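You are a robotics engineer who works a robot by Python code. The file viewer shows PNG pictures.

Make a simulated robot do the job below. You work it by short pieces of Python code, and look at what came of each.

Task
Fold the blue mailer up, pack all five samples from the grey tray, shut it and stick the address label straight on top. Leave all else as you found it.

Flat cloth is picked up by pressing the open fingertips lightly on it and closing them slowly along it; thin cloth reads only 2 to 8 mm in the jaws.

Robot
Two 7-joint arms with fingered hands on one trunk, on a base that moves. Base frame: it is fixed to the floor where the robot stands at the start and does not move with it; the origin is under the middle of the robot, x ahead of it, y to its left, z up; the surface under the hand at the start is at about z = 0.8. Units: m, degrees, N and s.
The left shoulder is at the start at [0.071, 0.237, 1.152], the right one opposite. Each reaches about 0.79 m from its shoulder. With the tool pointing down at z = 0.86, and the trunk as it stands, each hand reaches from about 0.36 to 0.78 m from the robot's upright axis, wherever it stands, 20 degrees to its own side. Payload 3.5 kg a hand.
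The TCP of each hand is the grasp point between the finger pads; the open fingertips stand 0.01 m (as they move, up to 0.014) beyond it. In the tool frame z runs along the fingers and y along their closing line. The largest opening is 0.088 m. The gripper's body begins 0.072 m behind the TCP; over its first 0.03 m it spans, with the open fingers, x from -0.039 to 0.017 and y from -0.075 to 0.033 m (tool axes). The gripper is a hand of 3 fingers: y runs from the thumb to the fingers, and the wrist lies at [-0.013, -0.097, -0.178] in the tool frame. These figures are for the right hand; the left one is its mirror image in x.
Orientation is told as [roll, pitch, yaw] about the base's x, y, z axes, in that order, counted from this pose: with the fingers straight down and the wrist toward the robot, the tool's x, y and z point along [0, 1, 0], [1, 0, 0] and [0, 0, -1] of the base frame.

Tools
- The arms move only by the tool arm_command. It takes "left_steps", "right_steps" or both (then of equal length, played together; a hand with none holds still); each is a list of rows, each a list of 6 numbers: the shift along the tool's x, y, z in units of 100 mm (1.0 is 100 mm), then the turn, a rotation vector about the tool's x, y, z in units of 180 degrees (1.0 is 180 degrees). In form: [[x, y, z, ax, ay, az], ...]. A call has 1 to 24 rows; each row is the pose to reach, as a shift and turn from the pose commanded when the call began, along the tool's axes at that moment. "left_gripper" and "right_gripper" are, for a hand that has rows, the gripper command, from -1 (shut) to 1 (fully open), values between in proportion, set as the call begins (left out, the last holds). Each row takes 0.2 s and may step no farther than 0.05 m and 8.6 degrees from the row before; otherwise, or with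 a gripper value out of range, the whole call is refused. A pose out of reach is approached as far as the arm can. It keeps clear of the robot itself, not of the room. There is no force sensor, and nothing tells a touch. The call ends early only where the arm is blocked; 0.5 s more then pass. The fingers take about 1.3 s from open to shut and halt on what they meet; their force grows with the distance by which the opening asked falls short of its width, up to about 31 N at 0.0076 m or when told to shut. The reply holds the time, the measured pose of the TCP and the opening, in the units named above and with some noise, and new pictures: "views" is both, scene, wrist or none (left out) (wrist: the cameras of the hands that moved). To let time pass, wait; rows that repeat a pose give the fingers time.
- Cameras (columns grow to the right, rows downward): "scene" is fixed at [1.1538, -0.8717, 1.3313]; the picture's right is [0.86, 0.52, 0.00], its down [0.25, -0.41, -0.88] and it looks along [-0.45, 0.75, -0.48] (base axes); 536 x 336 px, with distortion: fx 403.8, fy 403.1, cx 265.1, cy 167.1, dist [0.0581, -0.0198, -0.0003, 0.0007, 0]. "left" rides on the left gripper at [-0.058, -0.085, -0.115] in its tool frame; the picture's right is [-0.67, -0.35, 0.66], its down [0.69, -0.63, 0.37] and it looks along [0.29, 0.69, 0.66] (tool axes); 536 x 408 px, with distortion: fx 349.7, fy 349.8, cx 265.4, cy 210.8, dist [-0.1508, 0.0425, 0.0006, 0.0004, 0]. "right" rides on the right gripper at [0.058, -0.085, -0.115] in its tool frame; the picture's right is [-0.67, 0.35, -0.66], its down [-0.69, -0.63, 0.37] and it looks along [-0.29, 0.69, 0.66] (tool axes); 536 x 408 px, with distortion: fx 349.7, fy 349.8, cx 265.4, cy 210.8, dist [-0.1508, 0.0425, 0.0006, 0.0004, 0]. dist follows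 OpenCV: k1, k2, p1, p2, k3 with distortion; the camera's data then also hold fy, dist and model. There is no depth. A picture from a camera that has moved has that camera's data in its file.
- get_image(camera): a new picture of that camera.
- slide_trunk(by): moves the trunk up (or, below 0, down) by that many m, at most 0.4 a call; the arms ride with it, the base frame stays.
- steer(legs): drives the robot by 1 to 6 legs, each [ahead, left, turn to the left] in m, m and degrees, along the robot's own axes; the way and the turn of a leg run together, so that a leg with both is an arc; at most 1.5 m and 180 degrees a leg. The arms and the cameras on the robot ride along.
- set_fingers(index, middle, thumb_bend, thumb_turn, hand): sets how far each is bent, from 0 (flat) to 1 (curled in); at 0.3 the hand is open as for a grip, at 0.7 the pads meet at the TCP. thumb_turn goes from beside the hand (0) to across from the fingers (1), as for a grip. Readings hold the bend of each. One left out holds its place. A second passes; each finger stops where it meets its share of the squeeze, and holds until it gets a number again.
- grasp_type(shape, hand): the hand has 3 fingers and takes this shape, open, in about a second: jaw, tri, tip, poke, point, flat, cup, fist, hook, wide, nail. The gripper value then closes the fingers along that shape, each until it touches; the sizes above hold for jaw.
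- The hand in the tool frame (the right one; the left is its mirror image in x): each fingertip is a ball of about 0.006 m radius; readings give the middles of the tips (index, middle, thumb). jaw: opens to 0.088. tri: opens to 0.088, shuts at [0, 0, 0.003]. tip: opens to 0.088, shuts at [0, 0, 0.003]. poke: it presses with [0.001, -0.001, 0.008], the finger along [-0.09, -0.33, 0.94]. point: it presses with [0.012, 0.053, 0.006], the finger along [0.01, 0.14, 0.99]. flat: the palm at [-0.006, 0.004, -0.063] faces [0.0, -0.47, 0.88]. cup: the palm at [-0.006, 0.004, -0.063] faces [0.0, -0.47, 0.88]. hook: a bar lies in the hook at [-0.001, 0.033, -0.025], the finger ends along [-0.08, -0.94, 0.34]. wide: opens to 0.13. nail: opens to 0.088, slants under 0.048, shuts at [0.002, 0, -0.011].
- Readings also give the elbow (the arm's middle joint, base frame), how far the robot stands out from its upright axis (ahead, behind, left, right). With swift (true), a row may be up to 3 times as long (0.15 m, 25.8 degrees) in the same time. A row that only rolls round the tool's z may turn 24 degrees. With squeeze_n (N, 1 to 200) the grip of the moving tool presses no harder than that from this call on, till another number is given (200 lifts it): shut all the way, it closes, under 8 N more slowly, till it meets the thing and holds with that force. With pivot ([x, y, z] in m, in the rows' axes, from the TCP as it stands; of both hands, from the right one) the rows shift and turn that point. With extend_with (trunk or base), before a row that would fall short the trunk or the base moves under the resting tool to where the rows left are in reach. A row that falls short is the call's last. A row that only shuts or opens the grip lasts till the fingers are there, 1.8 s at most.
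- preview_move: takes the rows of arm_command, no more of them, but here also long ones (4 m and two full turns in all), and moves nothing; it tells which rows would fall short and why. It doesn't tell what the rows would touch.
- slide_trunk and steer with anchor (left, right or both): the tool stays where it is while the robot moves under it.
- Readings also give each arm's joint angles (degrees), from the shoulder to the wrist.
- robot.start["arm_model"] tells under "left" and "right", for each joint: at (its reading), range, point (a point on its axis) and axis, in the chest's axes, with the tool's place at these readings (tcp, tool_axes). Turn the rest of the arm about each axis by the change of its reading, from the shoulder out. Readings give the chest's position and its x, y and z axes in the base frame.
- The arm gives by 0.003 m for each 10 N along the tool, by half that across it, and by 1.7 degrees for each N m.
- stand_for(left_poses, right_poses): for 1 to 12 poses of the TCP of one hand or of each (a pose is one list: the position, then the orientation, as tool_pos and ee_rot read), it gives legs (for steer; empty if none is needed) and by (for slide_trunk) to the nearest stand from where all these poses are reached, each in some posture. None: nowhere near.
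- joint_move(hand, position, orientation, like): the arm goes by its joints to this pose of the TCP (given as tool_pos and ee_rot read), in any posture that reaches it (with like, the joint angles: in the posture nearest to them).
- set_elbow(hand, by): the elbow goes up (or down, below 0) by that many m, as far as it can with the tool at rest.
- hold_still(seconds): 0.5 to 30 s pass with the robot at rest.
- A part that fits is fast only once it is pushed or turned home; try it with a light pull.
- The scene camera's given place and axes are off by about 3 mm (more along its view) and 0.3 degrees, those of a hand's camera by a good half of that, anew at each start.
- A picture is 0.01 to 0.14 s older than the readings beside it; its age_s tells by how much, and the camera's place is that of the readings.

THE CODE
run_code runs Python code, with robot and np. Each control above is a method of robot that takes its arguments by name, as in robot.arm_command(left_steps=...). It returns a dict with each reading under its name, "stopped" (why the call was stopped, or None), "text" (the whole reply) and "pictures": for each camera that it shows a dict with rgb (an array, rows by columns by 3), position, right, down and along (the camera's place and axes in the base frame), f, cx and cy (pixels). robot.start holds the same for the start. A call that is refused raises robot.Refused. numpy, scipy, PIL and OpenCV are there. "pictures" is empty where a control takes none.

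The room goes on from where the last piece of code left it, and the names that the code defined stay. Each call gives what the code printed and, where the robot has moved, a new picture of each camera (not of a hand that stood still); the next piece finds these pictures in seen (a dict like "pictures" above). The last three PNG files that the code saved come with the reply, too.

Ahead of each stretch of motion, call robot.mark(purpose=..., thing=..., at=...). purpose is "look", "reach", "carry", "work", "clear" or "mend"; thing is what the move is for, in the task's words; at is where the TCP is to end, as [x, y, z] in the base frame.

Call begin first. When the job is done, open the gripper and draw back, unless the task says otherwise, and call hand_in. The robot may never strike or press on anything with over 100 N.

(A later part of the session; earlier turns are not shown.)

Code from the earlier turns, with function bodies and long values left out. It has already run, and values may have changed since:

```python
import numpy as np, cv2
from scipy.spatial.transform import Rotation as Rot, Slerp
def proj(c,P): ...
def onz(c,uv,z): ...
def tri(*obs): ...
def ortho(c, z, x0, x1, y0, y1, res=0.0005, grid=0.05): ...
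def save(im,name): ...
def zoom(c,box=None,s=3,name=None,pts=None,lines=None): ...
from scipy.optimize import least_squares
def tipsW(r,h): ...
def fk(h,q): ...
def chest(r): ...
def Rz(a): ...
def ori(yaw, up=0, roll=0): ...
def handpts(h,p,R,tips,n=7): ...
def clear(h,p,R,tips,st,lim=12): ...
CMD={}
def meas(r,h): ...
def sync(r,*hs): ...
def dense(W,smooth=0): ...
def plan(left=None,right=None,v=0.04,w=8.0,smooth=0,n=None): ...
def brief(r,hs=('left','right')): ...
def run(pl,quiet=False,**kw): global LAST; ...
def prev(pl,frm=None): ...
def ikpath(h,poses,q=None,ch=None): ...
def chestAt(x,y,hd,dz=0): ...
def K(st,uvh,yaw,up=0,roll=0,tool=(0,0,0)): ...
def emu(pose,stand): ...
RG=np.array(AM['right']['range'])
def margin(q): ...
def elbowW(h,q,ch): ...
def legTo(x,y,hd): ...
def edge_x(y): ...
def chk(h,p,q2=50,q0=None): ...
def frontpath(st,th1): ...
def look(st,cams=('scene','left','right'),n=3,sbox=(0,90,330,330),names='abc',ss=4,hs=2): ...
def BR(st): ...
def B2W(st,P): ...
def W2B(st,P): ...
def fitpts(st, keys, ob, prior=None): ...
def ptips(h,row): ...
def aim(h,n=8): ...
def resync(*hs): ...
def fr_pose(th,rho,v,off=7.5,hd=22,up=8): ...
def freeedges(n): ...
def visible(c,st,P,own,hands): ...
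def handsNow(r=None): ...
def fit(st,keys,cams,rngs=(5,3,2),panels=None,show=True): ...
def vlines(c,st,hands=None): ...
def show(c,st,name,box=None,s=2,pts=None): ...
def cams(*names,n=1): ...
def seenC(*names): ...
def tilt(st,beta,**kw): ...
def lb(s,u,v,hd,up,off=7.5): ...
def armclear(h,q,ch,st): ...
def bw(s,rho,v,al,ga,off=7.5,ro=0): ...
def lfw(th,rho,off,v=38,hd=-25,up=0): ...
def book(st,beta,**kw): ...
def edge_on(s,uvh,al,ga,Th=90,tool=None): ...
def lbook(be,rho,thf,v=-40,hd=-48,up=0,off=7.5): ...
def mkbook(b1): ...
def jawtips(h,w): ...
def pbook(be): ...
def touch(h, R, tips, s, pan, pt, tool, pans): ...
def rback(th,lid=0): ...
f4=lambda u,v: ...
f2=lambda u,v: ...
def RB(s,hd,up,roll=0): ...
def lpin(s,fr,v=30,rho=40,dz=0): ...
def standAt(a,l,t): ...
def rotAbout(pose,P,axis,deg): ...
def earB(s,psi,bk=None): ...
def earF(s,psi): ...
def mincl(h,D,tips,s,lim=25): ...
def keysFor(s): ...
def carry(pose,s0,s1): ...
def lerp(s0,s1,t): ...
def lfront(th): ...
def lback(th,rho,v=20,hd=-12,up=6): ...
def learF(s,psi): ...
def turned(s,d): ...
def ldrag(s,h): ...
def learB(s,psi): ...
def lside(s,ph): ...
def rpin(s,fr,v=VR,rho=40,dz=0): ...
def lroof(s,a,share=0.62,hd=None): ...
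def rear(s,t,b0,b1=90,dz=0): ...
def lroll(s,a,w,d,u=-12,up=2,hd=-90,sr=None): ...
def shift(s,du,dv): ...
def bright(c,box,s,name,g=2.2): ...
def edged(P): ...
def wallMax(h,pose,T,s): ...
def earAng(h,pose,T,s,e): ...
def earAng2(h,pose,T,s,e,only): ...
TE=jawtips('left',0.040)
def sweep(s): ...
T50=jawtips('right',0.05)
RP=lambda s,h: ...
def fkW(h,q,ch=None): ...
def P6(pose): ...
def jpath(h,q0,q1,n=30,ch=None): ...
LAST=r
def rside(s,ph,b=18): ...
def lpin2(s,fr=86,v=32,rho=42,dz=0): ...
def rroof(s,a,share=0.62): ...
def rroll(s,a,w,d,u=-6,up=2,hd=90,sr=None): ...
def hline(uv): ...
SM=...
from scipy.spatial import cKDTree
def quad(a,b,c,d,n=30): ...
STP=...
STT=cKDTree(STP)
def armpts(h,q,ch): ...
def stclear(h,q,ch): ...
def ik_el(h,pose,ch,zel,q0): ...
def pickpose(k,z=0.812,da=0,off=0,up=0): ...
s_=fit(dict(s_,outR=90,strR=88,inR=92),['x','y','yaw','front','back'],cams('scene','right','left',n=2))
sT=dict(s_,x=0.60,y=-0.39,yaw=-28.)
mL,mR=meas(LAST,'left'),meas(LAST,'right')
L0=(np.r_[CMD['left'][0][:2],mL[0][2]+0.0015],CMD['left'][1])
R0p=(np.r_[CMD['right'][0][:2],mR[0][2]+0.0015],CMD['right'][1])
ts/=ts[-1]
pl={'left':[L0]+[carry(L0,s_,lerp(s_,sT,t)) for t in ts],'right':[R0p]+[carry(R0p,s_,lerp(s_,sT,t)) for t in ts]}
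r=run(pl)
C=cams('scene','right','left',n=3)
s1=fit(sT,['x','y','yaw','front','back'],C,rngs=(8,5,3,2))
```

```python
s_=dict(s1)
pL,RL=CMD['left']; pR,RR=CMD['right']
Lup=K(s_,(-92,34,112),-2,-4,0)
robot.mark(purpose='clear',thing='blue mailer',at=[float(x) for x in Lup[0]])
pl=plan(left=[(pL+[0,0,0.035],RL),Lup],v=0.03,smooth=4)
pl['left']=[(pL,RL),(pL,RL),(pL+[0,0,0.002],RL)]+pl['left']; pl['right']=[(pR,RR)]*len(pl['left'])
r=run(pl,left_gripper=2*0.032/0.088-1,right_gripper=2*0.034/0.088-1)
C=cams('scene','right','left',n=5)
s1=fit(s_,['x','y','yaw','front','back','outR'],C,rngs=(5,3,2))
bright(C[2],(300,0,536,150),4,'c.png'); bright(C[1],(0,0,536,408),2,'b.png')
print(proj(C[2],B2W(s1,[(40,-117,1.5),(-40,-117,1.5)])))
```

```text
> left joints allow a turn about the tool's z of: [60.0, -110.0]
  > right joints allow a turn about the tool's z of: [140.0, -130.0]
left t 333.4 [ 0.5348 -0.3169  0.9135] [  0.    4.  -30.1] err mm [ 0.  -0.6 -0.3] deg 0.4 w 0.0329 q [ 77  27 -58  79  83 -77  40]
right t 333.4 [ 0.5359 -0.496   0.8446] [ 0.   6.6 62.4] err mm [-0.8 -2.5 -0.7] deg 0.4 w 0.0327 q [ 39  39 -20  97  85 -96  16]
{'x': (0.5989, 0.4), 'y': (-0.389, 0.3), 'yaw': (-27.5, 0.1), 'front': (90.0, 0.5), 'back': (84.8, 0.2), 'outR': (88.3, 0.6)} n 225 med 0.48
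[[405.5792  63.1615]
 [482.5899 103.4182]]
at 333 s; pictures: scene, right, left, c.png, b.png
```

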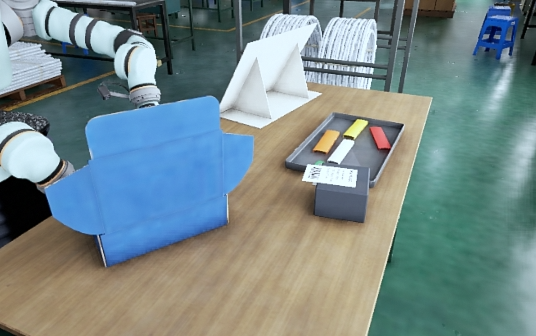

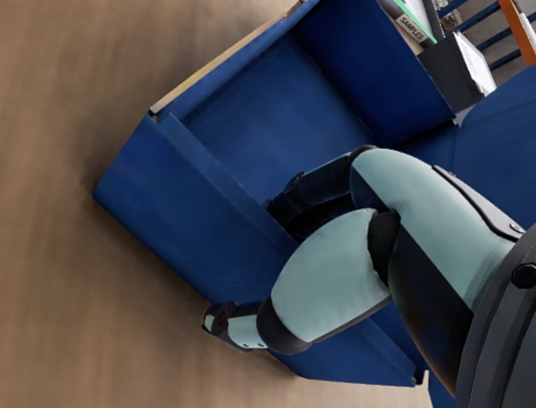

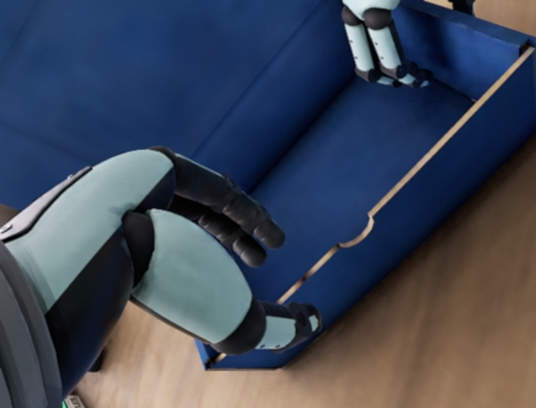

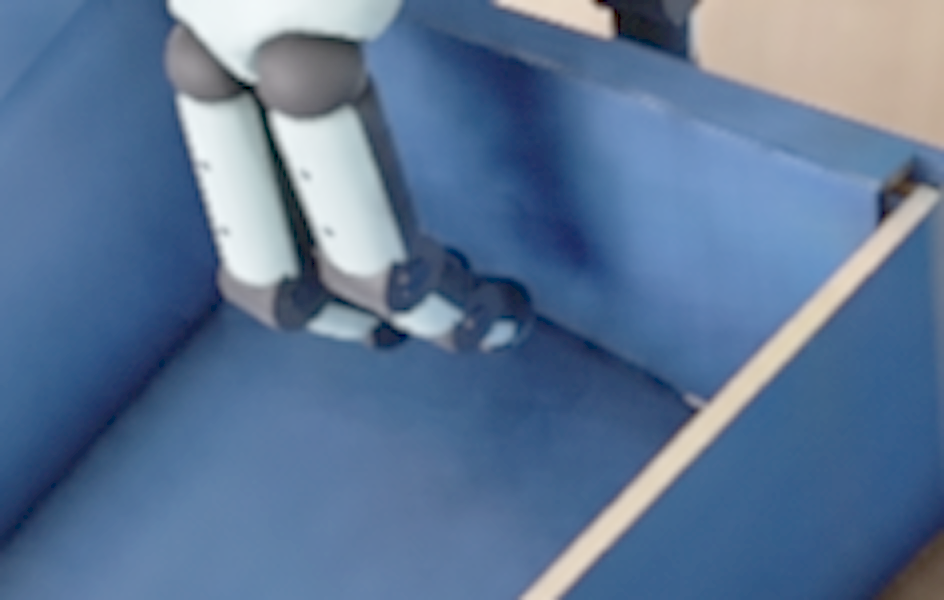

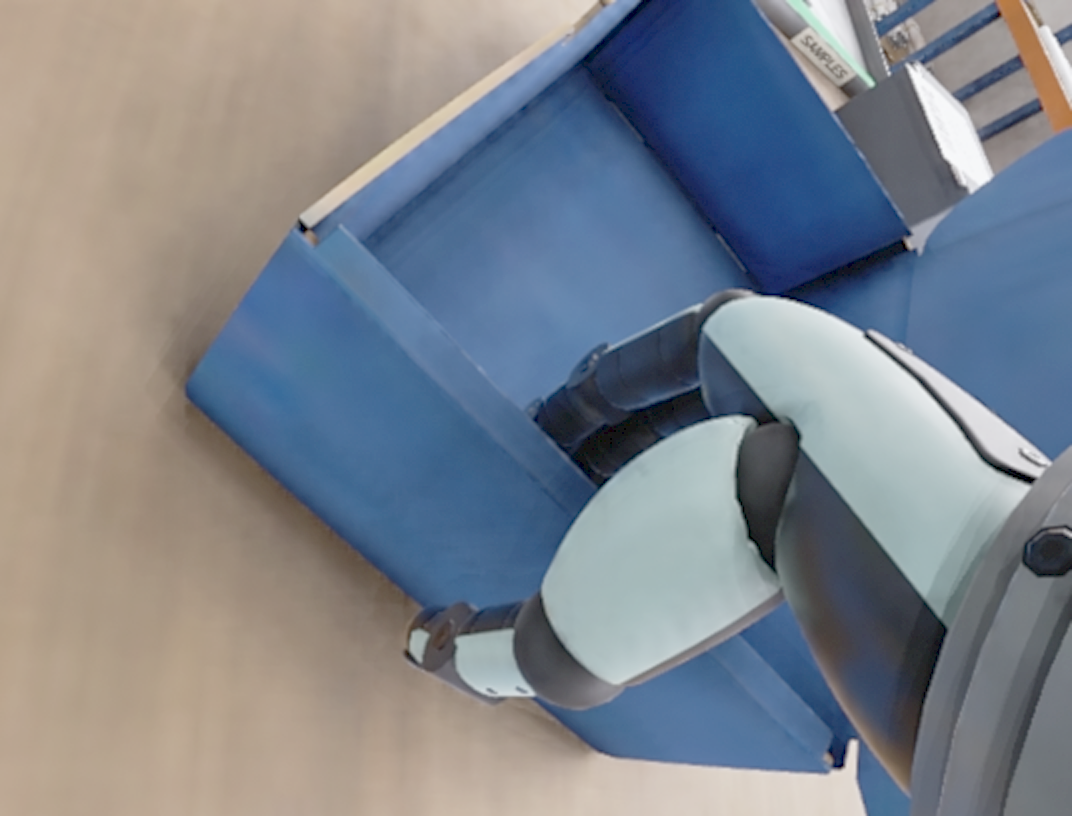

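```python
s_=dict(s1,outR=90,outL=90)
STAND=(0.085,0.075,47)
def relpose(a,l,z,hd,up=0,roll=0,stand=None):
    x,y,h=stand or LAST['robot x, y, heading']; return (np.array([x,y,0])+Rz(h)@[a,l,z],ori(h+hd,up,roll))
for dz in(0,-0.05):
    chs=chestAt(*STAND,dz)
    for k in SM:
        pose=pickpose(k,off=-0.01 if k in('yellow','red') else 0); q,e=ik_el('right',pose,chs,1.0,[30,40,-10,100,60,-80,20]); print(dz,k,q.round(),round(e,4),round(stclear('right',q,chs),3))
print(robot.stand_for(right_poses=[P6(emu(pickpose(k,off=-0.01 if k in('yellow','red') else 0),STAND)) for k in SM]+[P6(emu(K(s_,(u,0,12),0),STAND)) for u in(-32,22)])['text'])
pR,RR=CMD['right']
Rride=relpose(0.41,-0.40,0.96,-20); Lride=relpose(0.36,0.22,0.96,-15)
WR=[(pR+[0,0,0.03],RR),(pR+[0,0,0.066],RR),K(s_,(-50,-170,135),80,0),Rride]
pl=plan(right=WR,left=[Lride],v=0.045,smooth=10); print(len(pl['left']),prev(pl)); print(mincl('right',dense(pl['right']),T50,s_,30))
qR=ikpath('right',pl['right'])[-1][0]; qL=ikpath('left',pl['left'])[-1][0]; print(qR.round(),qL.round())
leg=legTo(*STAND); print(leg)
x,y,hd=LAST['robot x, y, heading']
for i in range(11):
    chs=chestAt(x,y,hd); pr_,Rr_,ptsR=fkW('right',qR,chs); pl_,Rl_,_=fkW('left',qL,chs)
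    print(np.round([x,y,hd],2),pr_.round(2),clear('right',pr_,Rr_,T50,s_,70),round(stclear('right',qR,chs),2),round(stclear('left',qL,chs),2),round(float(STT.query(handpts('left',pl_,Rl_,TE)[0])[0].min()),2))
    d=Rz(hd+leg[2]/20)@[leg[0]/10,leg[1]/10,0]; x+=d[0];y+=d[1];hd+=leg[2]/10
```

```text
0 orange [ 26.  59. -23.  98.  54. -91.  96.] 0.0 0.134
0 white [ 26.  59. -16.  86.  53. -84.  85.] 0.0 0.183
0 yellow [ 51.  42. -32.  67.  48. -90.  94.] 0.0 0.102
0 red [ 56.  29.  19.  39.  25. -67.  22.] 0.0 0.062
0 green [  50.   58.   13.   12.  101. -101.  -68.] 0.0009 0.155
-0.05 orange [ 32.  69. -28. 103.  64. -93. 102.] 0.0 0.138
-0.05 white [ 30.  69. -22.  91.  63. -86.  91.] 0.0 0.189
-0.05 yellow [ 58.  52. -44.  72.  61. -93. 101.] 0.0 0.115
-0.05 red [ 58.  50. -29.  48.  63. -67.  43.] 0.0 0.111
-0.05 green [  42.   60.   15.   32.  109. -110.  -51.] 0.0 0.168
legs: [[0.075, -0.075, 0.0]]
by: -0.1
11 left hand would fall short: row 10, 11 (row 10: joint 4 at its end (1 is at the shoulder); short by 0.028 m and 3.0 degrees; another posture of the arm reaches the last pose; with extend_with the robot looks for a place from which the rows are in reach)
left fingertips at the last pose, as now bent (base frame): [[0.284, -0.137, 0.957], [0.284, -0.123, 0.957], [0.239, -0.133, 0.958]]
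right fingertips at the last pose, as now bent (base frame): [[0.5, -0.713, 0.955], [0.499, -0.727, 0.956], [0.452, -0.715, 0.955]]
{'eBR': (23.8, 'm3', 3), 'eFR': (22.9, 'i3', 4), 'outR': (18.1, 't2', 0), 'strR': (18.4, 'm3', 9), 'inR': (17.2, 'm3', 8)}
[   5.   72.   12.  131.   84. -106.   88.] [  23.   54.   -5.  142.   94. -124.   86.]
[0.36711980783408715, 0.3887323130179939, 31.3]
[-0.02 -0.44 15.7 ] [ 0.48 -0.71  0.96] {} 0.83 0.32 0.26
[-0.   -0.39 18.83] [ 0.52 -0.64  0.96] {'dustR': (47.5, 'i1')} 0.75 0.28 0.2
[ 0.02 -0.34 21.96] [ 0.55 -0.56  0.96] {'lid': (35.3, 'i1'), 'tuck': (52.7, 'i1'), 'dustR': (6.6, 'm1')} 0.68 0.25 0.14
[ 0.04 -0.29 25.09] [ 0.58 -0.48  0.96] {'lid': (18.3, 'm1'), 'tuck': (35.1, 'm1'), 'dustR': (41.3, 'm2')} 0.61 0.23 0.1
[ 0.05 -0.24 28.22] [ 0.6  -0.4   0.96] {'lid': (34.7, 'm1'), 'tuck': (49.7, 'm1')} 0.53 0.23 0.09
[ 0.07 -0.19 31.35] [ 0.62 -0.32  0.96] {'lid': (55.8, 'm1'), 'tuck': (68.8, 'm1'), 'dustL': (57.6, 'm1')} 0.46 0.24 0.1
[ 0.08 -0.14 34.48] [ 0.64 -0.23  0.96] {} 0.38 0.25 0.12
[ 0.08 -0.09 37.61] [ 0.65 -0.15  0.96] {} 0.31 0.27 0.14
[ 0.09 -0.03 40.74] [ 0.66 -0.07  0.96] {} 0.24 0.29 0.16
[ 0.09  0.02 43.87] [0.66 0.02 0.96] {} 0.17 0.31 0.19
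[ 0.09  0.08 47.  ] [0.66 0.1  0.96] {} 0.11 0.34 0.21
at 333 s; pictures: scene
```

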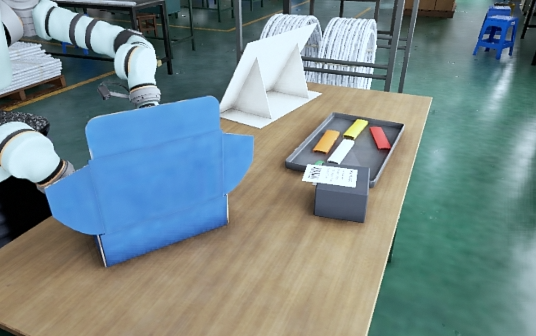

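```python
STAND=(0.088,0.07,48); leg=legTo(*STAND)
def drivecheck(qR,qL,leg,s):
    x,y,hd=LAST['robot x, y, heading']; out=[9,9,9,9]
    for i in range(21):
        chs=chestAt(x,y,hd); pr_,Rr_,_=fkW('right',qR,chs); pl_,Rl_,_=fkW('left',qL,chs); HP,rad,_=handpts('left',pl_,Rl_,TE); HR,radR,_=handpts('right',pr_,Rr_,T50)
        v=[min(c[0] for c in clear('right',pr_,Rr_,T50,s,900).values())/1000,min(stclear('right',qR,chs),(STT.query(HR)[0]-radR).min()),stclear('left',qL,chs),(STT.query(HP)[0]-rad).min()]
        out=np.minimum(out,v); d=Rz(hd+leg[2]/40)@[leg[0]/20,leg[1]/20,0]; x+=d[0];y+=d[1];hd+=leg[2]/20
    return out.round(3)
for ra,la in(((0.36,-0.38,0.95,-20),(0.38,0.34,0.93,0)),((0.35,-0.42,0.95,-25),(0.34,0.42,0.92,20))):
    Rride=relpose(*ra); Lride=relpose(*la)
    WR=[(pR+[0,0,0.03],RR),(pR+[0,0,0.066],RR),K(s_,(-60,-160,130),75,0),Rride]
    pl=plan(right=WR,left=[Lride],v=0.048,smooth=10); print(len(pl['left']),prev(pl).split('\n')[0])
    qR=ikpath('right',pl['right'])[-1][0]; qL=ikpath('left',pl['left'])[-1][0]; print(qR.round(),qL.round(),drivecheck(qR,qL,leg,s_))
```

```text
11 every row is in reach
[-34.  99.  32. 140.  73. -76. 101.] [ 25. 111. -35. 140.  62. -51.  87.] [0.052 0.041 0.259 0.109]
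12 every row is in reach
[ -14.   69.   27.  139.   82. -105.   90.] [  8. 131. -38. 140.  38. -38. 123.] [0.03  0.071 0.297 0.158]
at 333 s; pictures: scene
```

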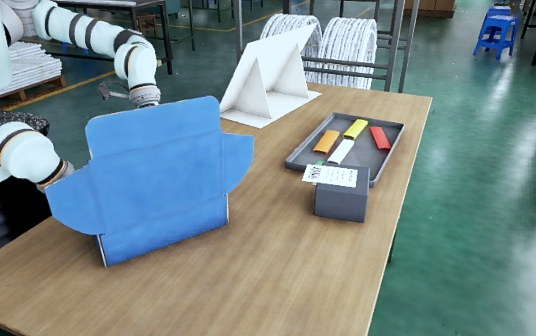

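```python
def legFrom(a,b):
    d=Rz(-(a[2]+b[2])/2)@np.array([b[0]-a[0],b[1]-a[1],0]); t=np.radians(b[2]-a[2]); k=(t/2)/np.sin(t/2) if abs(t)>1e-6 else 1
    return [float(d[0]*k),float(d[1]*k),float(b[2]-a[2])]
def drivecheck(qR,qL,legs,s,dz=0):
    x,y,hd=LAST['robot x, y, heading']; out=[9,9,9,9,9]
    for leg in legs:
      for i in range(15):
        d=Rz(hd+leg[2]/30)@[leg[0]/15,leg[1]/15,0]; x+=d[0];y+=d[1];hd+=leg[2]/15
        chs=chestAt(x,y,hd,dz); pr_,Rr_,_=fkW('right',qR,chs); pl_,Rl_,_=fkW('left',qL,chs); HP,rad,_=handpts('left',pl_,Rl_,TE); HR,radR,_=handpts('right',pr_,Rr_,T50)
        col=min(-edged(np.array([x,y,0])+Rz(hd)@[0.186,b,0]) for b in(-0.1,0.1))/1000
        v=[min(c[0] for c in clear('right',pr_,Rr_,T50,s,900).values())/1000,min(stclear('right',qR,chs),(STT.query(HR)[0]-radR).min()),stclear('left',qL,chs),(STT.query(HP)[0]-rad).min(),col]
        out=np.minimum(out,v)
    return out.round(3)
STAND=(0.086,0.07,48); VIA=(-0.055,-0.16,27); cur=LAST['robot x, y, heading']
legs=[legFrom(cur,VIA),legFrom(VIA,STAND)]; print(legs)
Rride=relpose(0.42,-0.41,0.96,-22); Lride=relpose(0.46,0.19,0.94,-22)
WR=[(pR+[0,0,0.03],RR),(pR+[0,0,0.066],RR),K(s_,(-50,-180,135),78,0),Rride]
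pl=plan(right=WR,left=[Lride],v=0.048,smooth=10); print(len(pl['left']),prev(pl).split('\n')[0]); print(mincl('right',dense(pl['right']),T50,s_,30))
qR=ikpath('right',pl['right'])[-1][0]; qL=ikpath('left',pl['left'])[-1][0]; print(qR.round(),qL.round(),drivecheck(qR,qL,legs,s_))
```

```text
[[0.07457050046516125, 0.27358325554402046, 11.3], [0.2532933410696811, 0.09717893816626935, 21.0]]
11 every row is in reach
{'eBR': (23.7, 'm3', 3), 'eFR': (22.6, 'i3', 4), 'outR': (18.4, 't2', 0), 'strR': (17.0, 'm3', 9), 'inR': (15.9, 'm3', 9)}
[   7.   72.   10.  129.   83. -106.   89.] [ 57.  73. -48. 128.  78. -78.  71.] [0.041 0.062 0.207 0.062 0.027]
at 333 s; pictures: scene
```

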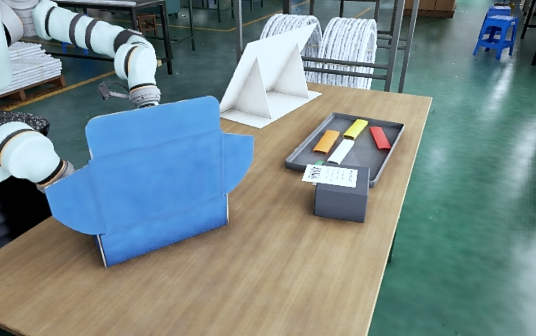

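```python
robot.mark(purpose='clear',thing='blue mailer',at=[float(x) for x in Rride[0]])
r=run(pl,right_gripper=2*0.052/0.088-1)
qR,qL=r['right_joint angles'],r['left_joint angles']
dc=drivecheck(qR,qL,legs,s_); print(dc)
assert dc[0]>0.03 and dc[1]>0.04 and dc[3]>0.04
robot.mark(purpose='reach',thing='samples in the grey tray',at=[float(x) for x in relpose(0.42,-0.41,0.96,-22,stand=STAND)[0]])
r=robot.steer(legs=[legs[0]]); LAST=r; print(r['stopped'],r['robot x, y, heading'],r['time'])
leg2=legFrom(r['robot x, y, heading'],(0.083,0.07,48)); dc=drivecheck(r['right_joint angles'],r['left_joint angles'],[leg2],s_); print(leg2,dc)
assert dc[1]>0.04 and dc[3]>0.04
r=robot.steer(legs=[leg2]); LAST=r; print(r['stopped'],r['robot x, y, heading'],r['time'])
sync(r,'left','right'); brief(r)
```

```text
> left joints allow a turn about the tool's z of: [130.0, -60.0]
  > right joints allow a turn about the tool's z of: [50.0, -130.0]
left t 336.4 [ 0.3653 -0.1341  0.9398] [ 0.1 -0.2 -6.3] err mm [-1.2  0.  -0.2] deg 0.2 w 0.0329 q [ 56  73 -48 129  77 -78  72]
right t 336.4 [ 0.4893 -0.7231  0.9574] [ 0.4 -0.1 -6.4] err mm [-1.1 -0.5 -2.6] deg 0.4 w 0.052 q [   8   67   12  129   83 -111   88]
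[0.043 0.059 0.209 0.064 0.028]
None [-0.0535, -0.1647, 26.8] 338.8
[0.2524262004409224, 0.10413533029735862, 21.2] [0.072 0.058 0.242 0.09  0.03 ]
None [0.0838, 0.0761, 47.3] 341.4
left t 341.4 [0.2521 0.5416 0.9404] [ 0.2 -0.1 25.4] err mm [0. 0. 0.] deg 0.0 w 0.0329 q [ 56  73 -48 129  77 -78  72]
right t 341.4 [0.6681 0.1066 0.9581] [ 0.4 -0.4 25.3] err mm [0. 0. 0.] deg 0.0 w 0.052 q [   7   67   12  129   83 -110   88]
at 341 s; pictures: scene, right, left
```

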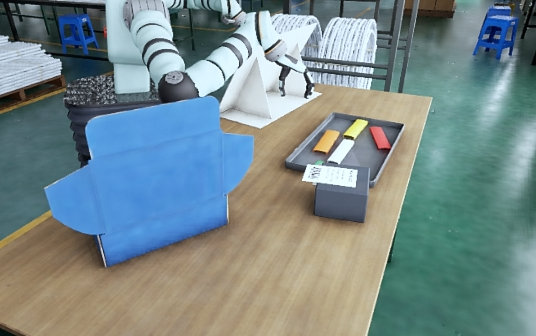

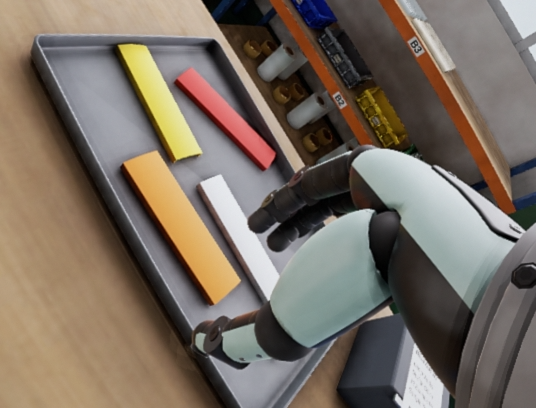

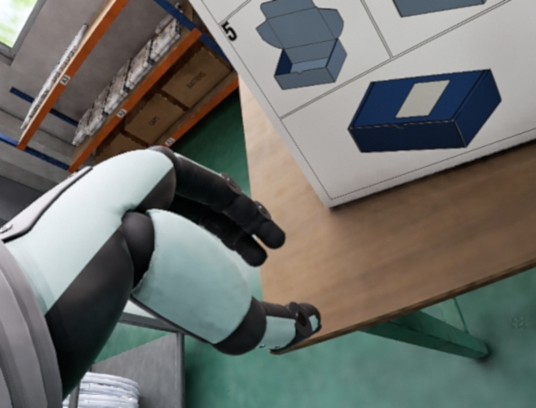

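```python
cs,cr,cl=cams('scene','right','left',n=6)
zoom(cl,(230,0,536,200),3.5 if False else 3,'a.png')
zoom(cr,(90,25,310,325),4,'b.png')
save(ortho(cr,0.814,0.66,0.98,-0.05,0.42,res=0.0005,grid=0.05),'c.png')
```

```text
at 341 s; pictures: a.png, b.png, c.png
```

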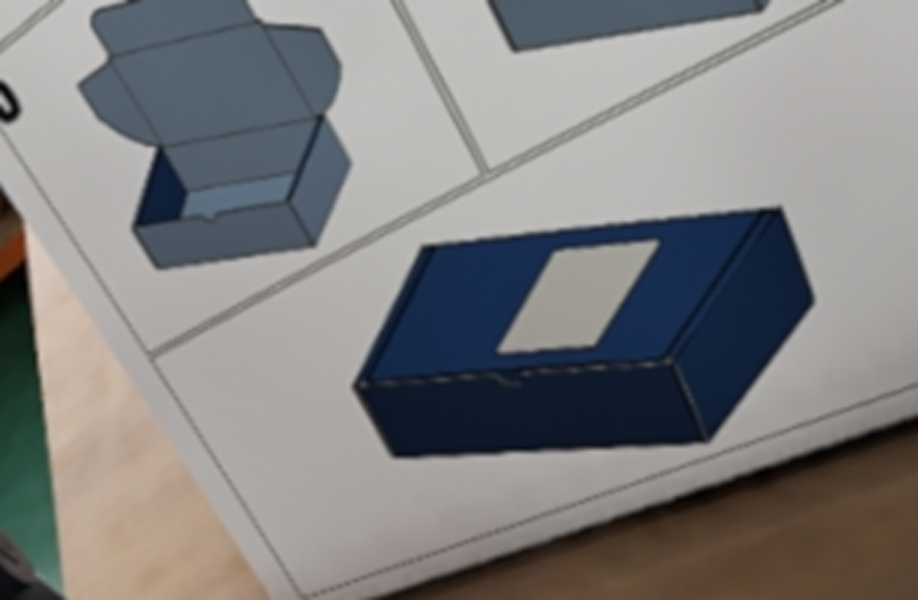

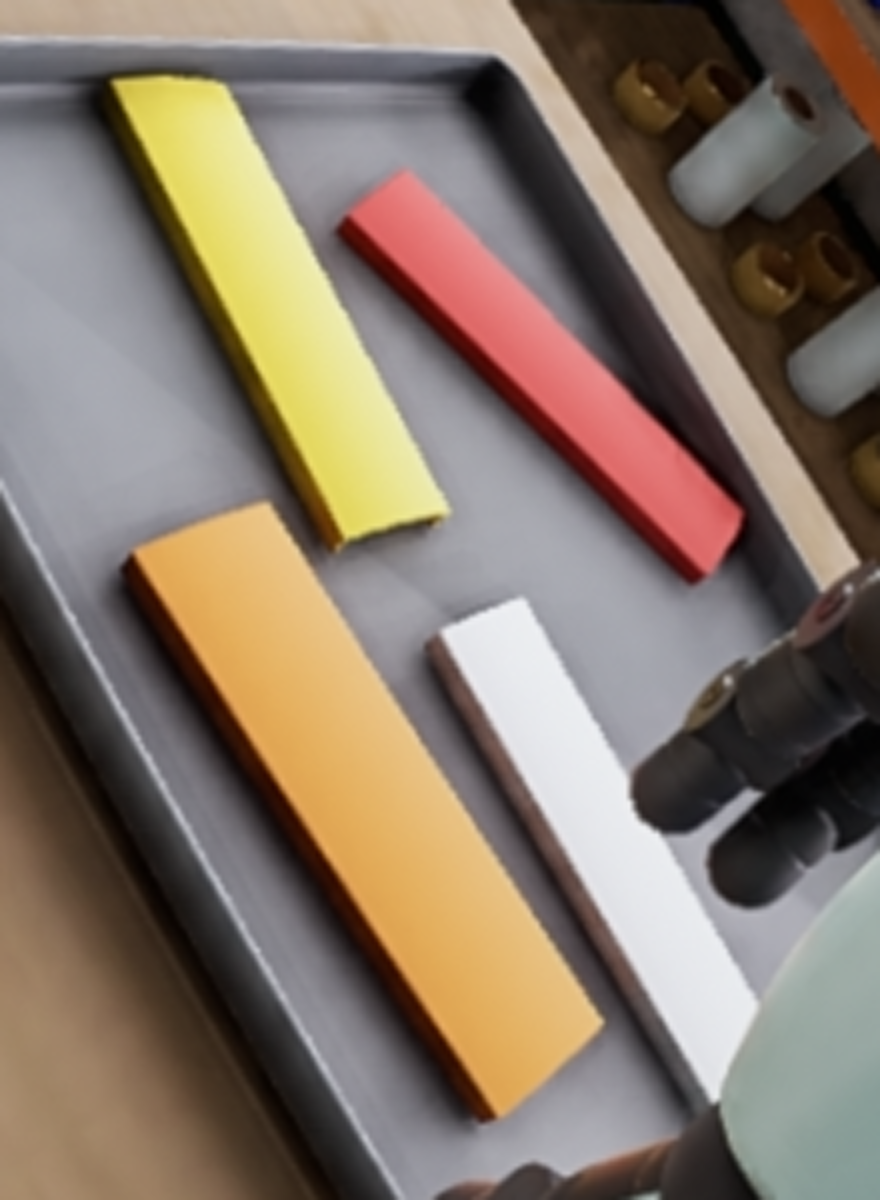

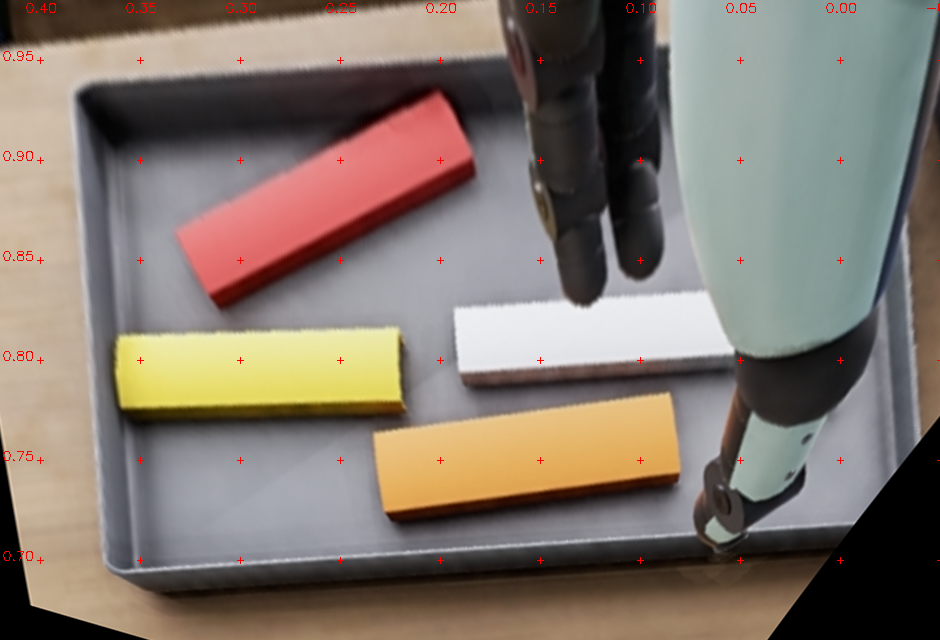

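```python
zoom(cs,(300,105,400,175),10,'a.png')
zoom(cr,(110,130,260,315),6,'b.png')
print(cr['position'])
```

```text
[0.5633 0.1198 1.0767]
at 341 s; pictures: a.png, b.png
```

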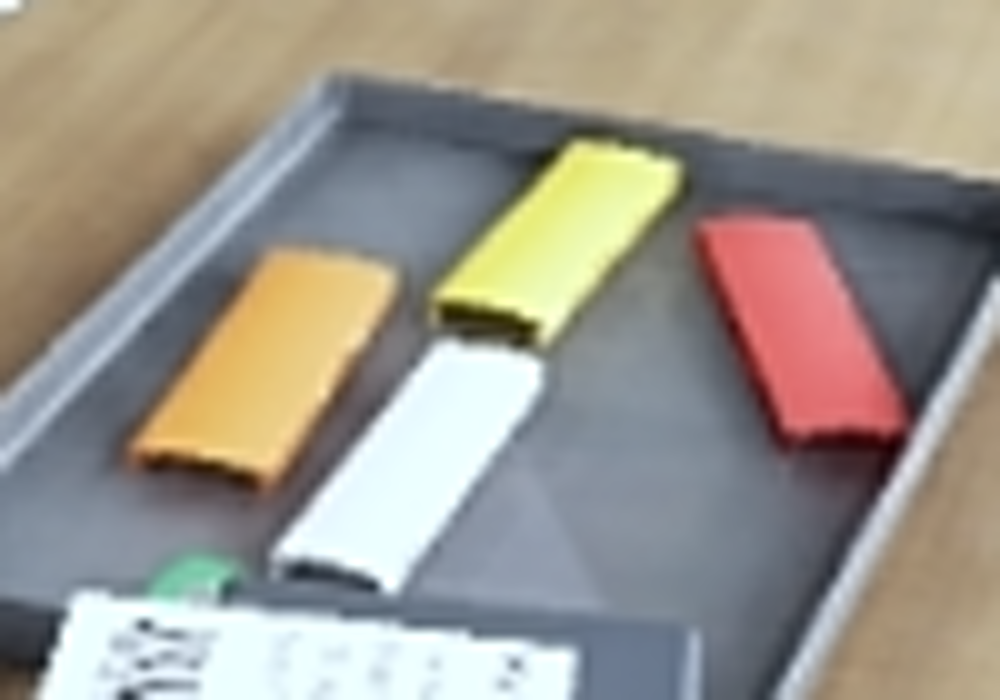

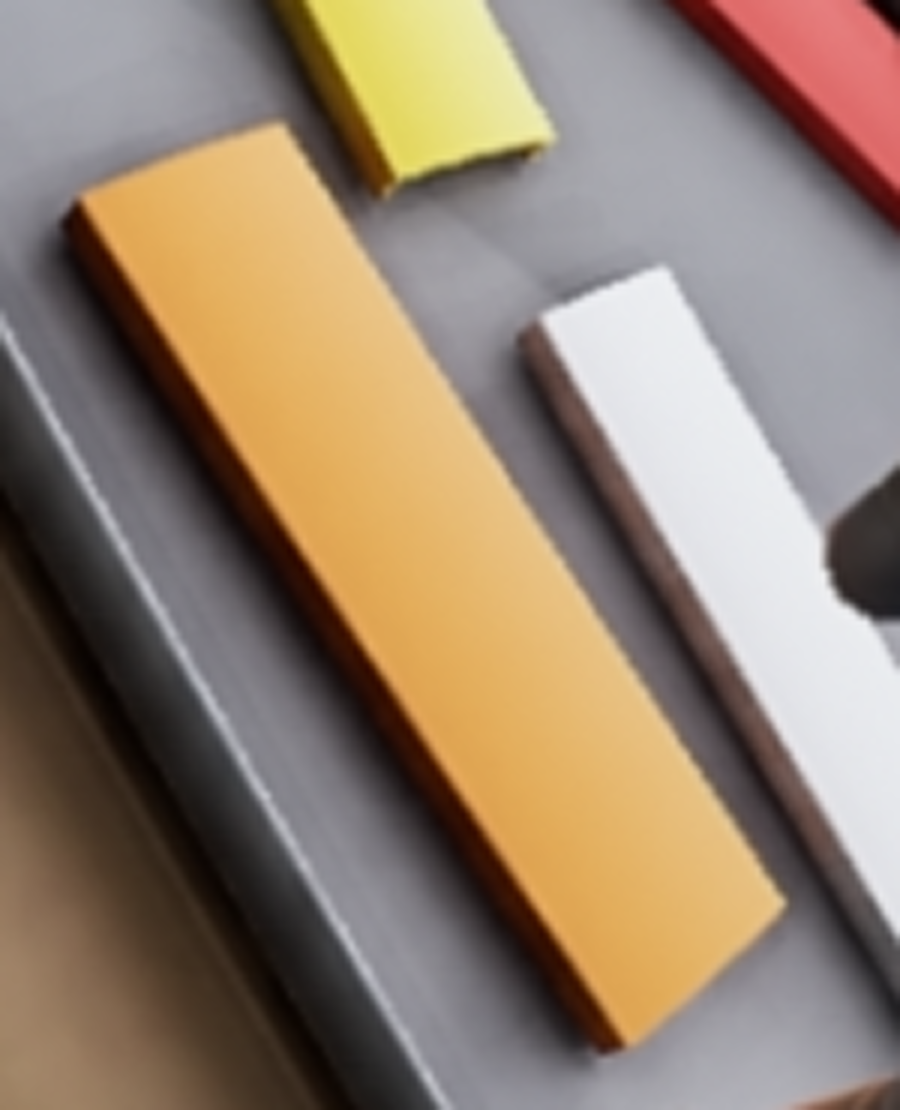

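```python
zs=lambda u,v:(300+(u+.5)/10-.5,105+(v+.5)/10-.5)
z6=lambda u,v:(110+(u+.5)/6-.5,130+(v+.5)/6-.5)
z4=lambda u,v:(90+(u+.5)/4-.5,25+(v+.5)/4-.5)
for nm,a,b in[('o farL',(268,250),z6(80,194)),('o farR',(400,266),z6(286,121)),('o nearR',(278,470),z6(788,903)),('o nearL',(130,455),z6(626,1046)),('o nearL bot',(132,472),z6(600,1052)),
  ('y nearL',(432,296),z6(398,182)),('y nearR',(550,315),z6(556,139)),('y nearL bot',(436,328),z6(380,198)),('w farL',(438,338),z6(540,317)),('w farR',(545,358),z6(666,264)),('r nearL',(785,430),z4(706,574)),('r nearR',(908,425),z4(746,514)),('r farL',(700,218),z4(347,215)),('r farR',(812,218),z4(408,170))]:
    p,e=tri((cs,zs(*a)),(cr,b)); print(nm,p.round(4),np.round(np.array(e)*1000,1))
def vheight(top,bot,zb):
    P=onz(cr,bot,zb); zz=np.linspace(zb,zb+0.02,81); d=[np.linalg.norm(proj(cr,np.r_[P[:2],z])-top) for z in zz]; return round((zz[np.argmin(d)]-zb)*1000,1),round(min(d),1)
print(vheight(z6(80,194),z6(64,222),0.803),vheight(z6(626,1046),z6(600,1052),0.803),vheight(z6(398,182),z6(380,198),0.803),vheight(z6(540,317),z6(517,340),0.803),vheight(z4(706,574),z4(693,584),0.803))
```

```text
o farL [0.7231 0.2272 0.8144] [1.3 1.3]
o farR [0.7636 0.2329 0.8151] [0.1 0.1]
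o nearR [0.7855 0.0857 0.8137] [0.8 0.8]
o nearL [0.7446 0.0797 0.8115] [0.9 0.9]
o nearL bot [0.7447 0.0804 0.8055] [0.3 0.3]
y nearL [0.7796 0.2191 0.814 ] [0.1 0.1]
y nearR [0.8159 0.2208 0.815 ] [0.5 0.5]
y nearL bot [0.7821 0.2203 0.8039] [0.9 0.9]
w farL [0.793 0.19  0.815] [0.3 0.3]
w farR [0.8252 0.1928 0.815 ] [0.3 0.3]
r nearL [0.9    0.1837 0.8143] [0.8 0.8]
r nearR [0.9301 0.1983 0.817 ] [0.6 0.6]
r farL [0.8313 0.3148 0.8152] [0.1 0.1]
r farR [0.8622 0.3303 0.8162] [0. 0.]
(np.float64(8.0), np.float64(0.8)) (np.float64(7.0), np.float64(0.4)) (np.float64(6.0), np.float64(0.2)) (np.float64(8.2), np.float64(0.6)) (np.float64(6.5), np.float64(0.2))
at 341 s; pictures: none, as the robot has not moved
```

```python
SM={'orange':((0.7538,0.1564),8),'white':((0.8145,0.1165),3.8),'yellow':((0.7960,0.290),1.8),'red':((0.881,0.2568),27.5),'green':((0.855,0.015),93)}
WD={'orange':41,'white':32.5,'yellow':37,'red':35,'green':35}
s_=fit(s_,['x','y','yaw','back'],[cs])
for u,w in((-32,0.041),(-32,0.05),(26,0.037),(26,0.046)): print(u,w,clear('right',*K(s_,(u,0,11),0),jawtips('right',w),s_,30))
def toBox(k,u,h):
    P=pickpose(k,z=0.814); a=P[0]
    mid=ori((SM[k][1]+s_['yaw'])/2-5)
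    return [(a+[0,0,0.035],P[1]),(a+[-0.03,-0.03,0.085],P[1]),(np.array([0.635,-0.10,0.935]),mid),K(s_,(u-6,50,122),0),K(s_,(u,0,100),0),K(s_,(u,0,h),0)]
DZ=0.06; chs=chestAt(*LAST['robot x, y, heading'],-DZ); q=np.array(LAST['right_joint angles']); allp=[]
for k,u in(('orange',-32),('white',26),('yellow',26),('red',-32),('green',-32)):
    W=[pickpose(k,z=0.814)]+toBox(k,u,11); D=dense(W)[::15]+[W[-1]]
    if k=='orange': D0=dense([(CMD['right'][0]-[0,0,DZ],CMD['right'][1]),W[0]])[::15]
    else: D0=D[::-1]
    Q=ikpath('right',D0+D,q=q,ch=chs); q=Q[-1][0]; qa=Q[len(D0)][0]
    print(k,'pick',qa.round(),fkW('right',qa,chs)[2][3].round(2),'place',q.round(),fkW('right',q,chs)[2][3].round(2),'err',round(max(e for _,e in Q),4),'stand',round(min(stclear('right',x,chs) for x,_ in Q),3),'margin',round(min(margin(x) for x,_ in Q)))
    P_=[(p+[0,0,DZ],R) for p,R in [pickpose(k,z=0.87)]+W]
    print('   ',prev({'right':P_}).split('\n')[0])
```

```text
{'x': (0.6014, 1.3), 'y': (-0.389, 1.1), 'yaw': (-28.1, 0.4), 'back': (85.3, 0.3)} n 105 med 0.34
-32 0.041 {'base': (-0.3, 't2'), 'front': (6.8, 't1'), 'table': (2.7, 't2')}
-32 0.05 {'base': (-0.3, 't2'), 'front': (4.7, 't1'), 'table': (2.7, 't2')}
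26 0.037 {'base': (-0.3, 't2'), 'back': (2.4, 'm1'), 'lid': (17.9, 'm1'), 'table': (2.7, 't2')}
26 0.046 {'base': (-0.3, 't2'), 'back': (0.2, 'm1'), 'lid': (16.8, 'm1'), 'table': (2.7, 't2')}
orange pick [  25.   55.   -8.  104.   61. -106.   92.] [ 0.54 -0.12  0.93] place [ -23.   15.   86.  117.   69. -107.   40.] [ 0.26 -0.23  0.84] err 0.0002 stand 0.093 margin 4
    every row is in reach
white pick [ 28.  68. -16.  92.  64. -90.  89.] [ 0.57 -0.15  0.98] place [-26.  25.  81. 104.  66. -99.  39.] [ 0.29 -0.27  0.87] err 0.0002 stand 0.155 margin 5
    every row is in reach
yellow pick [-64. 145.  43.  70.  96. -46. 112.] [ 0.56 -0.04  1.2 ] place [-27.  25.  80. 104.  67. -98.  40.] [ 0.29 -0.27  0.88] err 0.1998 stand 0.089 margin 2
    every row is in reach
red pick [ 57.  49. -24.  50.  62. -70.  41.] [0.59 0.01 0.99] place [ -28.   15.   83.  117.   70. -103.   42.] [ 0.24 -0.25  0.86] err 0.0002 stand 0.109 margin 4
    every row is in reach
green pick [  41.   61.   16.   34.  110. -112.  -49.] [ 0.59 -0.09  0.99] place [ -28.   15.   82.  117.   70. -102.   42.] [ 0.24 -0.25  0.86] err 0.0002 stand 0.167 margin 10
    every row is in reach
at 341 s; pictures: scene
```

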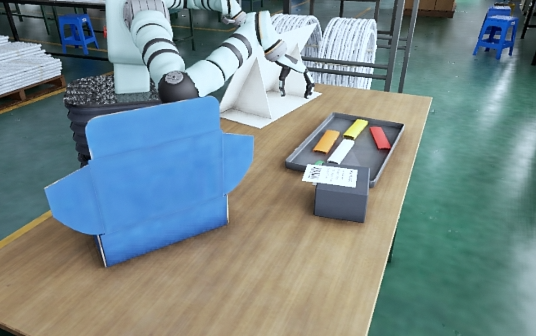

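```python
def toBox(k,u,h,off=0,z0=0.814):
    P=pickpose(k,z=z0,off=off); a=P[0]; hd0=SM[k][1]; v=off*1000
    W=[(a+[0,0,0.03],P[1])]
    if k=='green': W+=[(a+[-0.005,0,0.07],P[1]),(np.array([0.775,-0.02,0.925]),ori(55))]
    else: W+=[(a+[-0.01,-0.03,0.075],P[1])]
    W+=[(np.array([0.705,-0.10,0.92]),ori(-8 if k!='green' else 15)),(np.array([0.635,-0.26,0.92]),ori(-24)),K(s_,(u,v+12,108),0),K(s_,(u,v,85),0),K(s_,(u,v,h),0)]
    return W
q=np.array(LAST['right_joint angles']); chs=chest(LAST)
for k,u,off in(('orange',-32,0),('white',22,0),('yellow',22,0),('red',-32,0),('green',-32,0.02)):
    W=[pickpose(k,z=0.814,off=off)]+toBox(k,u,11,off); D=dense(W,8)[::10]+[W[-1]]
    D0=dense([CMD['right'],W[0]])[::10] if k=='orange' else D[::-1]
    Q=ikpath('right',D0+D,q=q,ch=chs); q=Q[-1][0]; qa=Q[len(D0)][0]
    print(k,'pick',qa.round(),fkW('right',qa,chs)[2][3].round(2),'place',q.round(),fkW('right',q,chs)[2][3].round(2),'err',round(max(e for _,e in Q),4),'stand',round(min(stclear('right',x,chs) for x,_ in Q),3),'margin',round(min(margin(x) for x,_ in Q)))
    print('   ',prev({'right':[pickpose(k,z=0.87)]+W}).split('\n')[0],{a:b for a,b in mincl('right',D,T50,s_,40).items() if a.startswith(('d','l','t','s'))})
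```

```text
orange pick [ 22.  49.  -9.  98.  49. -96.  87.] [ 0.52 -0.12  0.96] place [-31.  12.  73. 112.  60. -86.  37.] [ 0.22 -0.25  0.92] err 0.0 stand 0.097 margin 15
    every row is in reach {'table': (2.7, 't2', 36), 'strL': (29.2, 't2', 25)}
white pick [ 23.  47.   0.  86.  46. -91.  75.] [ 0.52 -0.11  0.95] place [-28.  21.  73. 100.  59. -84.  35.] [ 0.27 -0.26  0.93] err 0.0 stand 0.172 margin 16
    every row is in reach {'table': (2.7, 't2', 35), 'strL': (29.3, 't2', 24), 'lid': (6.1, 'm1', 33)}
yellow pick [ 50.  38. -25.  64.  43. -92.  91.] [0.55 0.03 0.99] place [-29.  21.  72. 100.  60. -83.  36.] [ 0.27 -0.27  0.93] err 0.0 stand 0.091 margin 16
    every row is in reach {'table': (2.7, 't2', 43), 'strL': (29.2, 't2', 32), 'lid': (6.0, 'm1', 41)}
red pick [ 56.  39. -11.  38.  48. -62.  31.] [0.57 0.04 1.02] place [-30.  11.  74. 112.  60. -87.  36.] [ 0.22 -0.24  0.92] err 0.0 stand 0.083 margin 16
    every row is in reach {'table': (2.7, 't2', 42), 'strL': (29.4, 't2', 32)}
green pick [  35.   54.   23.   38.  103. -108.  -53.] [ 0.57 -0.1   1.01] place [-29.  12.  72. 114.  58. -88.  40.] [ 0.23 -0.24  0.91] err 0.0001 stand 0.176 margin 16
    every row is in reach {'table': (2.7, 't2', 38), 'strL': (29.2, 'i3', 29)}
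at 341 s; pictures: scene
```

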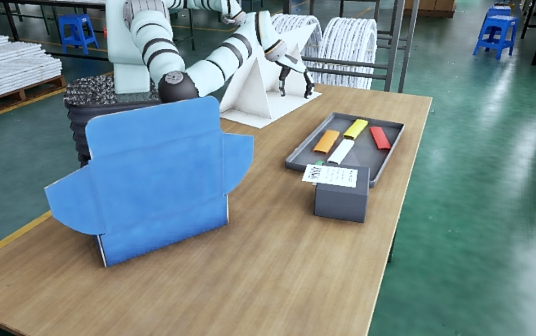

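```python
def outline(k,z=0.8145,L=149):
    c,a=SM[k]; w=WD[k]/2000; P=[np.array([*c,z])+Rz(a)@[sx*w,sy*L/2000,0] for sx,sy in((-1,-1),(-1,1),(1,1),(1,-1))]; return [(P[i],P[(i+1)%4]) for i in range(4)]
P=pickpose('orange',z=0.835)
robot.mark(purpose='reach',thing='orange sample',at=[float(x) for x in pickpose('orange',z=0.814)[0]])
pl=plan(right=[(P[0]+[-0.008,-0.004,0.04],P[1]),P],v=0.045,smooth=10); r=run(pl)
cr=cams('right',n=3)[0]
zoom(cr,None,2,'b.png',lines=outline('orange')+outline('white'))
save(ortho(cr,0.8145,0.69,0.85,0.05,0.27,res=0.00025,grid=0.02),'c.png')
print(tipsW(r,'right'))
```

```text
> right joints allow a turn about the tool's z of: [110.0, -150.0]
right t 342.8 [0.7534 0.1558 0.8348] [-0.2  0.2  8.4] err mm [-0.4 -0.6 -0.2] deg 0.5 w 0.0518 q [ 23  54 -10 101  55 -99  90]
[[0.7837 0.1654 0.8307]
 [0.787  0.1513 0.8319]
 [0.7205 0.1511 0.8324]]
at 343 s; pictures: scene, right, b.png, c.png
```

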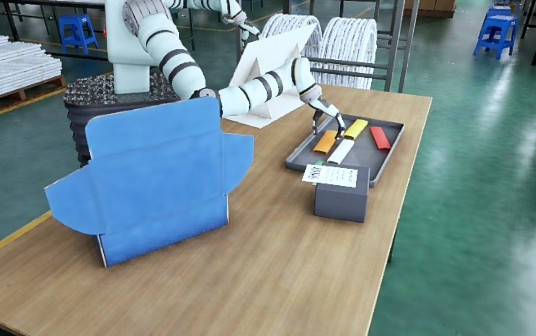

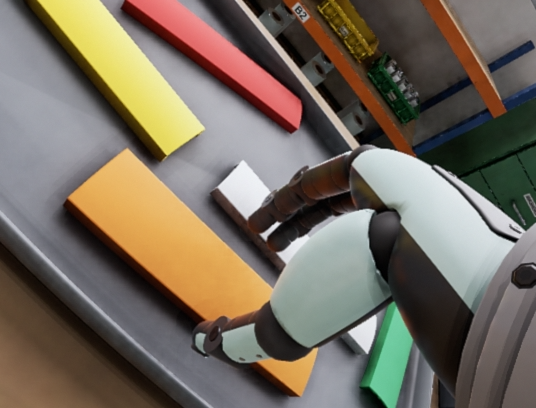

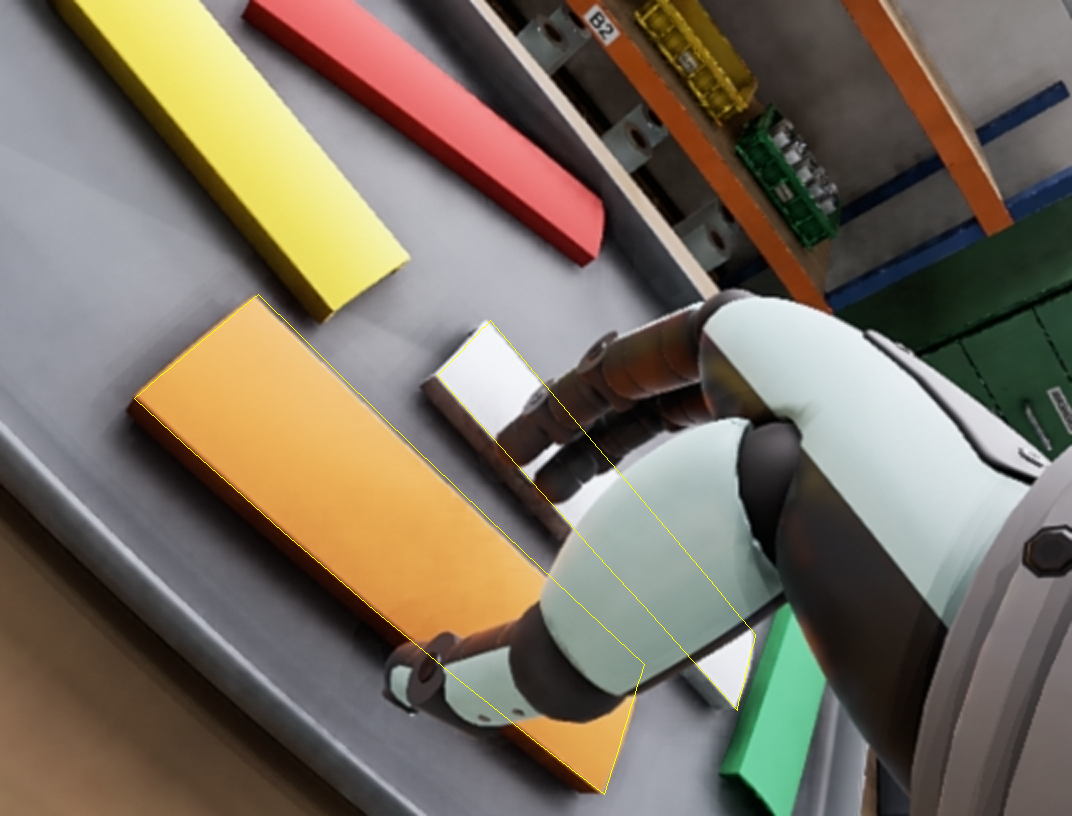

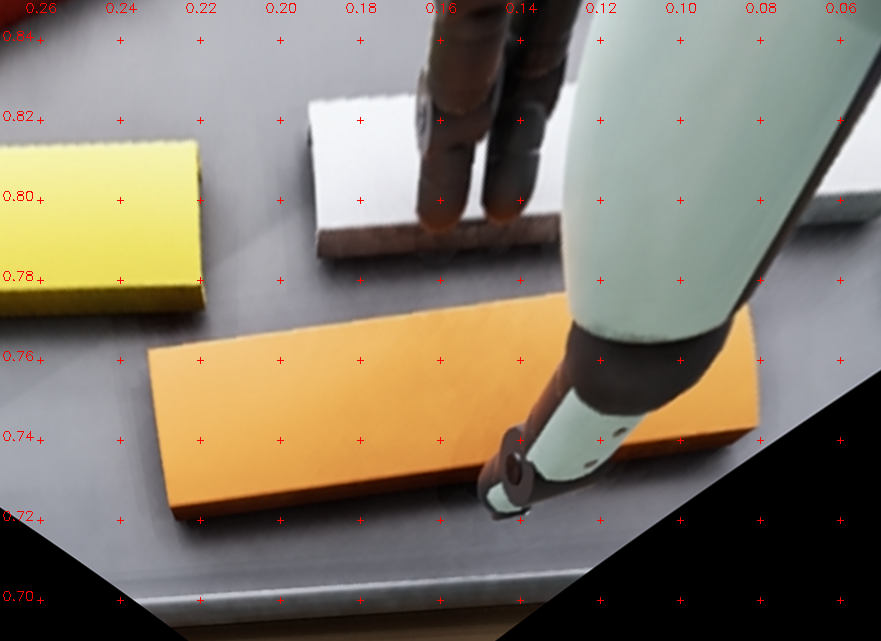

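```python
ZG=0.8150
P=pickpose('orange',z=ZG)
r=run({'right':[pickpose('orange',z=0.824),pickpose('orange',z=0.8175),P]}); print(tipsW(r,'right'))
r=run({'right':[P]},right_gripper=-1,squeeze_n=12); print(tipsW(r,'right'))
cr=cams('right',n=2)[0]; zoom(cr,None,2,'b.png')
```

```text
> right joints allow a turn about the tool's z of: [110.0, -150.0]
right t 343.8 [0.7525 0.1556 0.8139] [-0.1  0.2  7.9] err mm [-1.3 -0.8 -1.1] deg 0.2 w 0.0518 q [ 22  52 -12  99  51 -96  90]
[[0.7829 0.165  0.8098]
 [0.7861 0.1508 0.811 ]
 [0.7196 0.1512 0.8115]]
  > right joints allow a turn about the tool's z of: [110.0, -150.0]
right t 345.4 [0.7525 0.1557 0.8138] [-0.1  0.2  7.9] err mm [-1.3 -0.7 -1.2] deg 0.2 w 0.035 q [ 22  52 -12  99  51 -96  90]
[[0.7738 0.1636 0.8102]
 [0.7767 0.1485 0.8109]
 [0.7277 0.152  0.8113]]
at 345 s; pictures: scene, right, b.png
```

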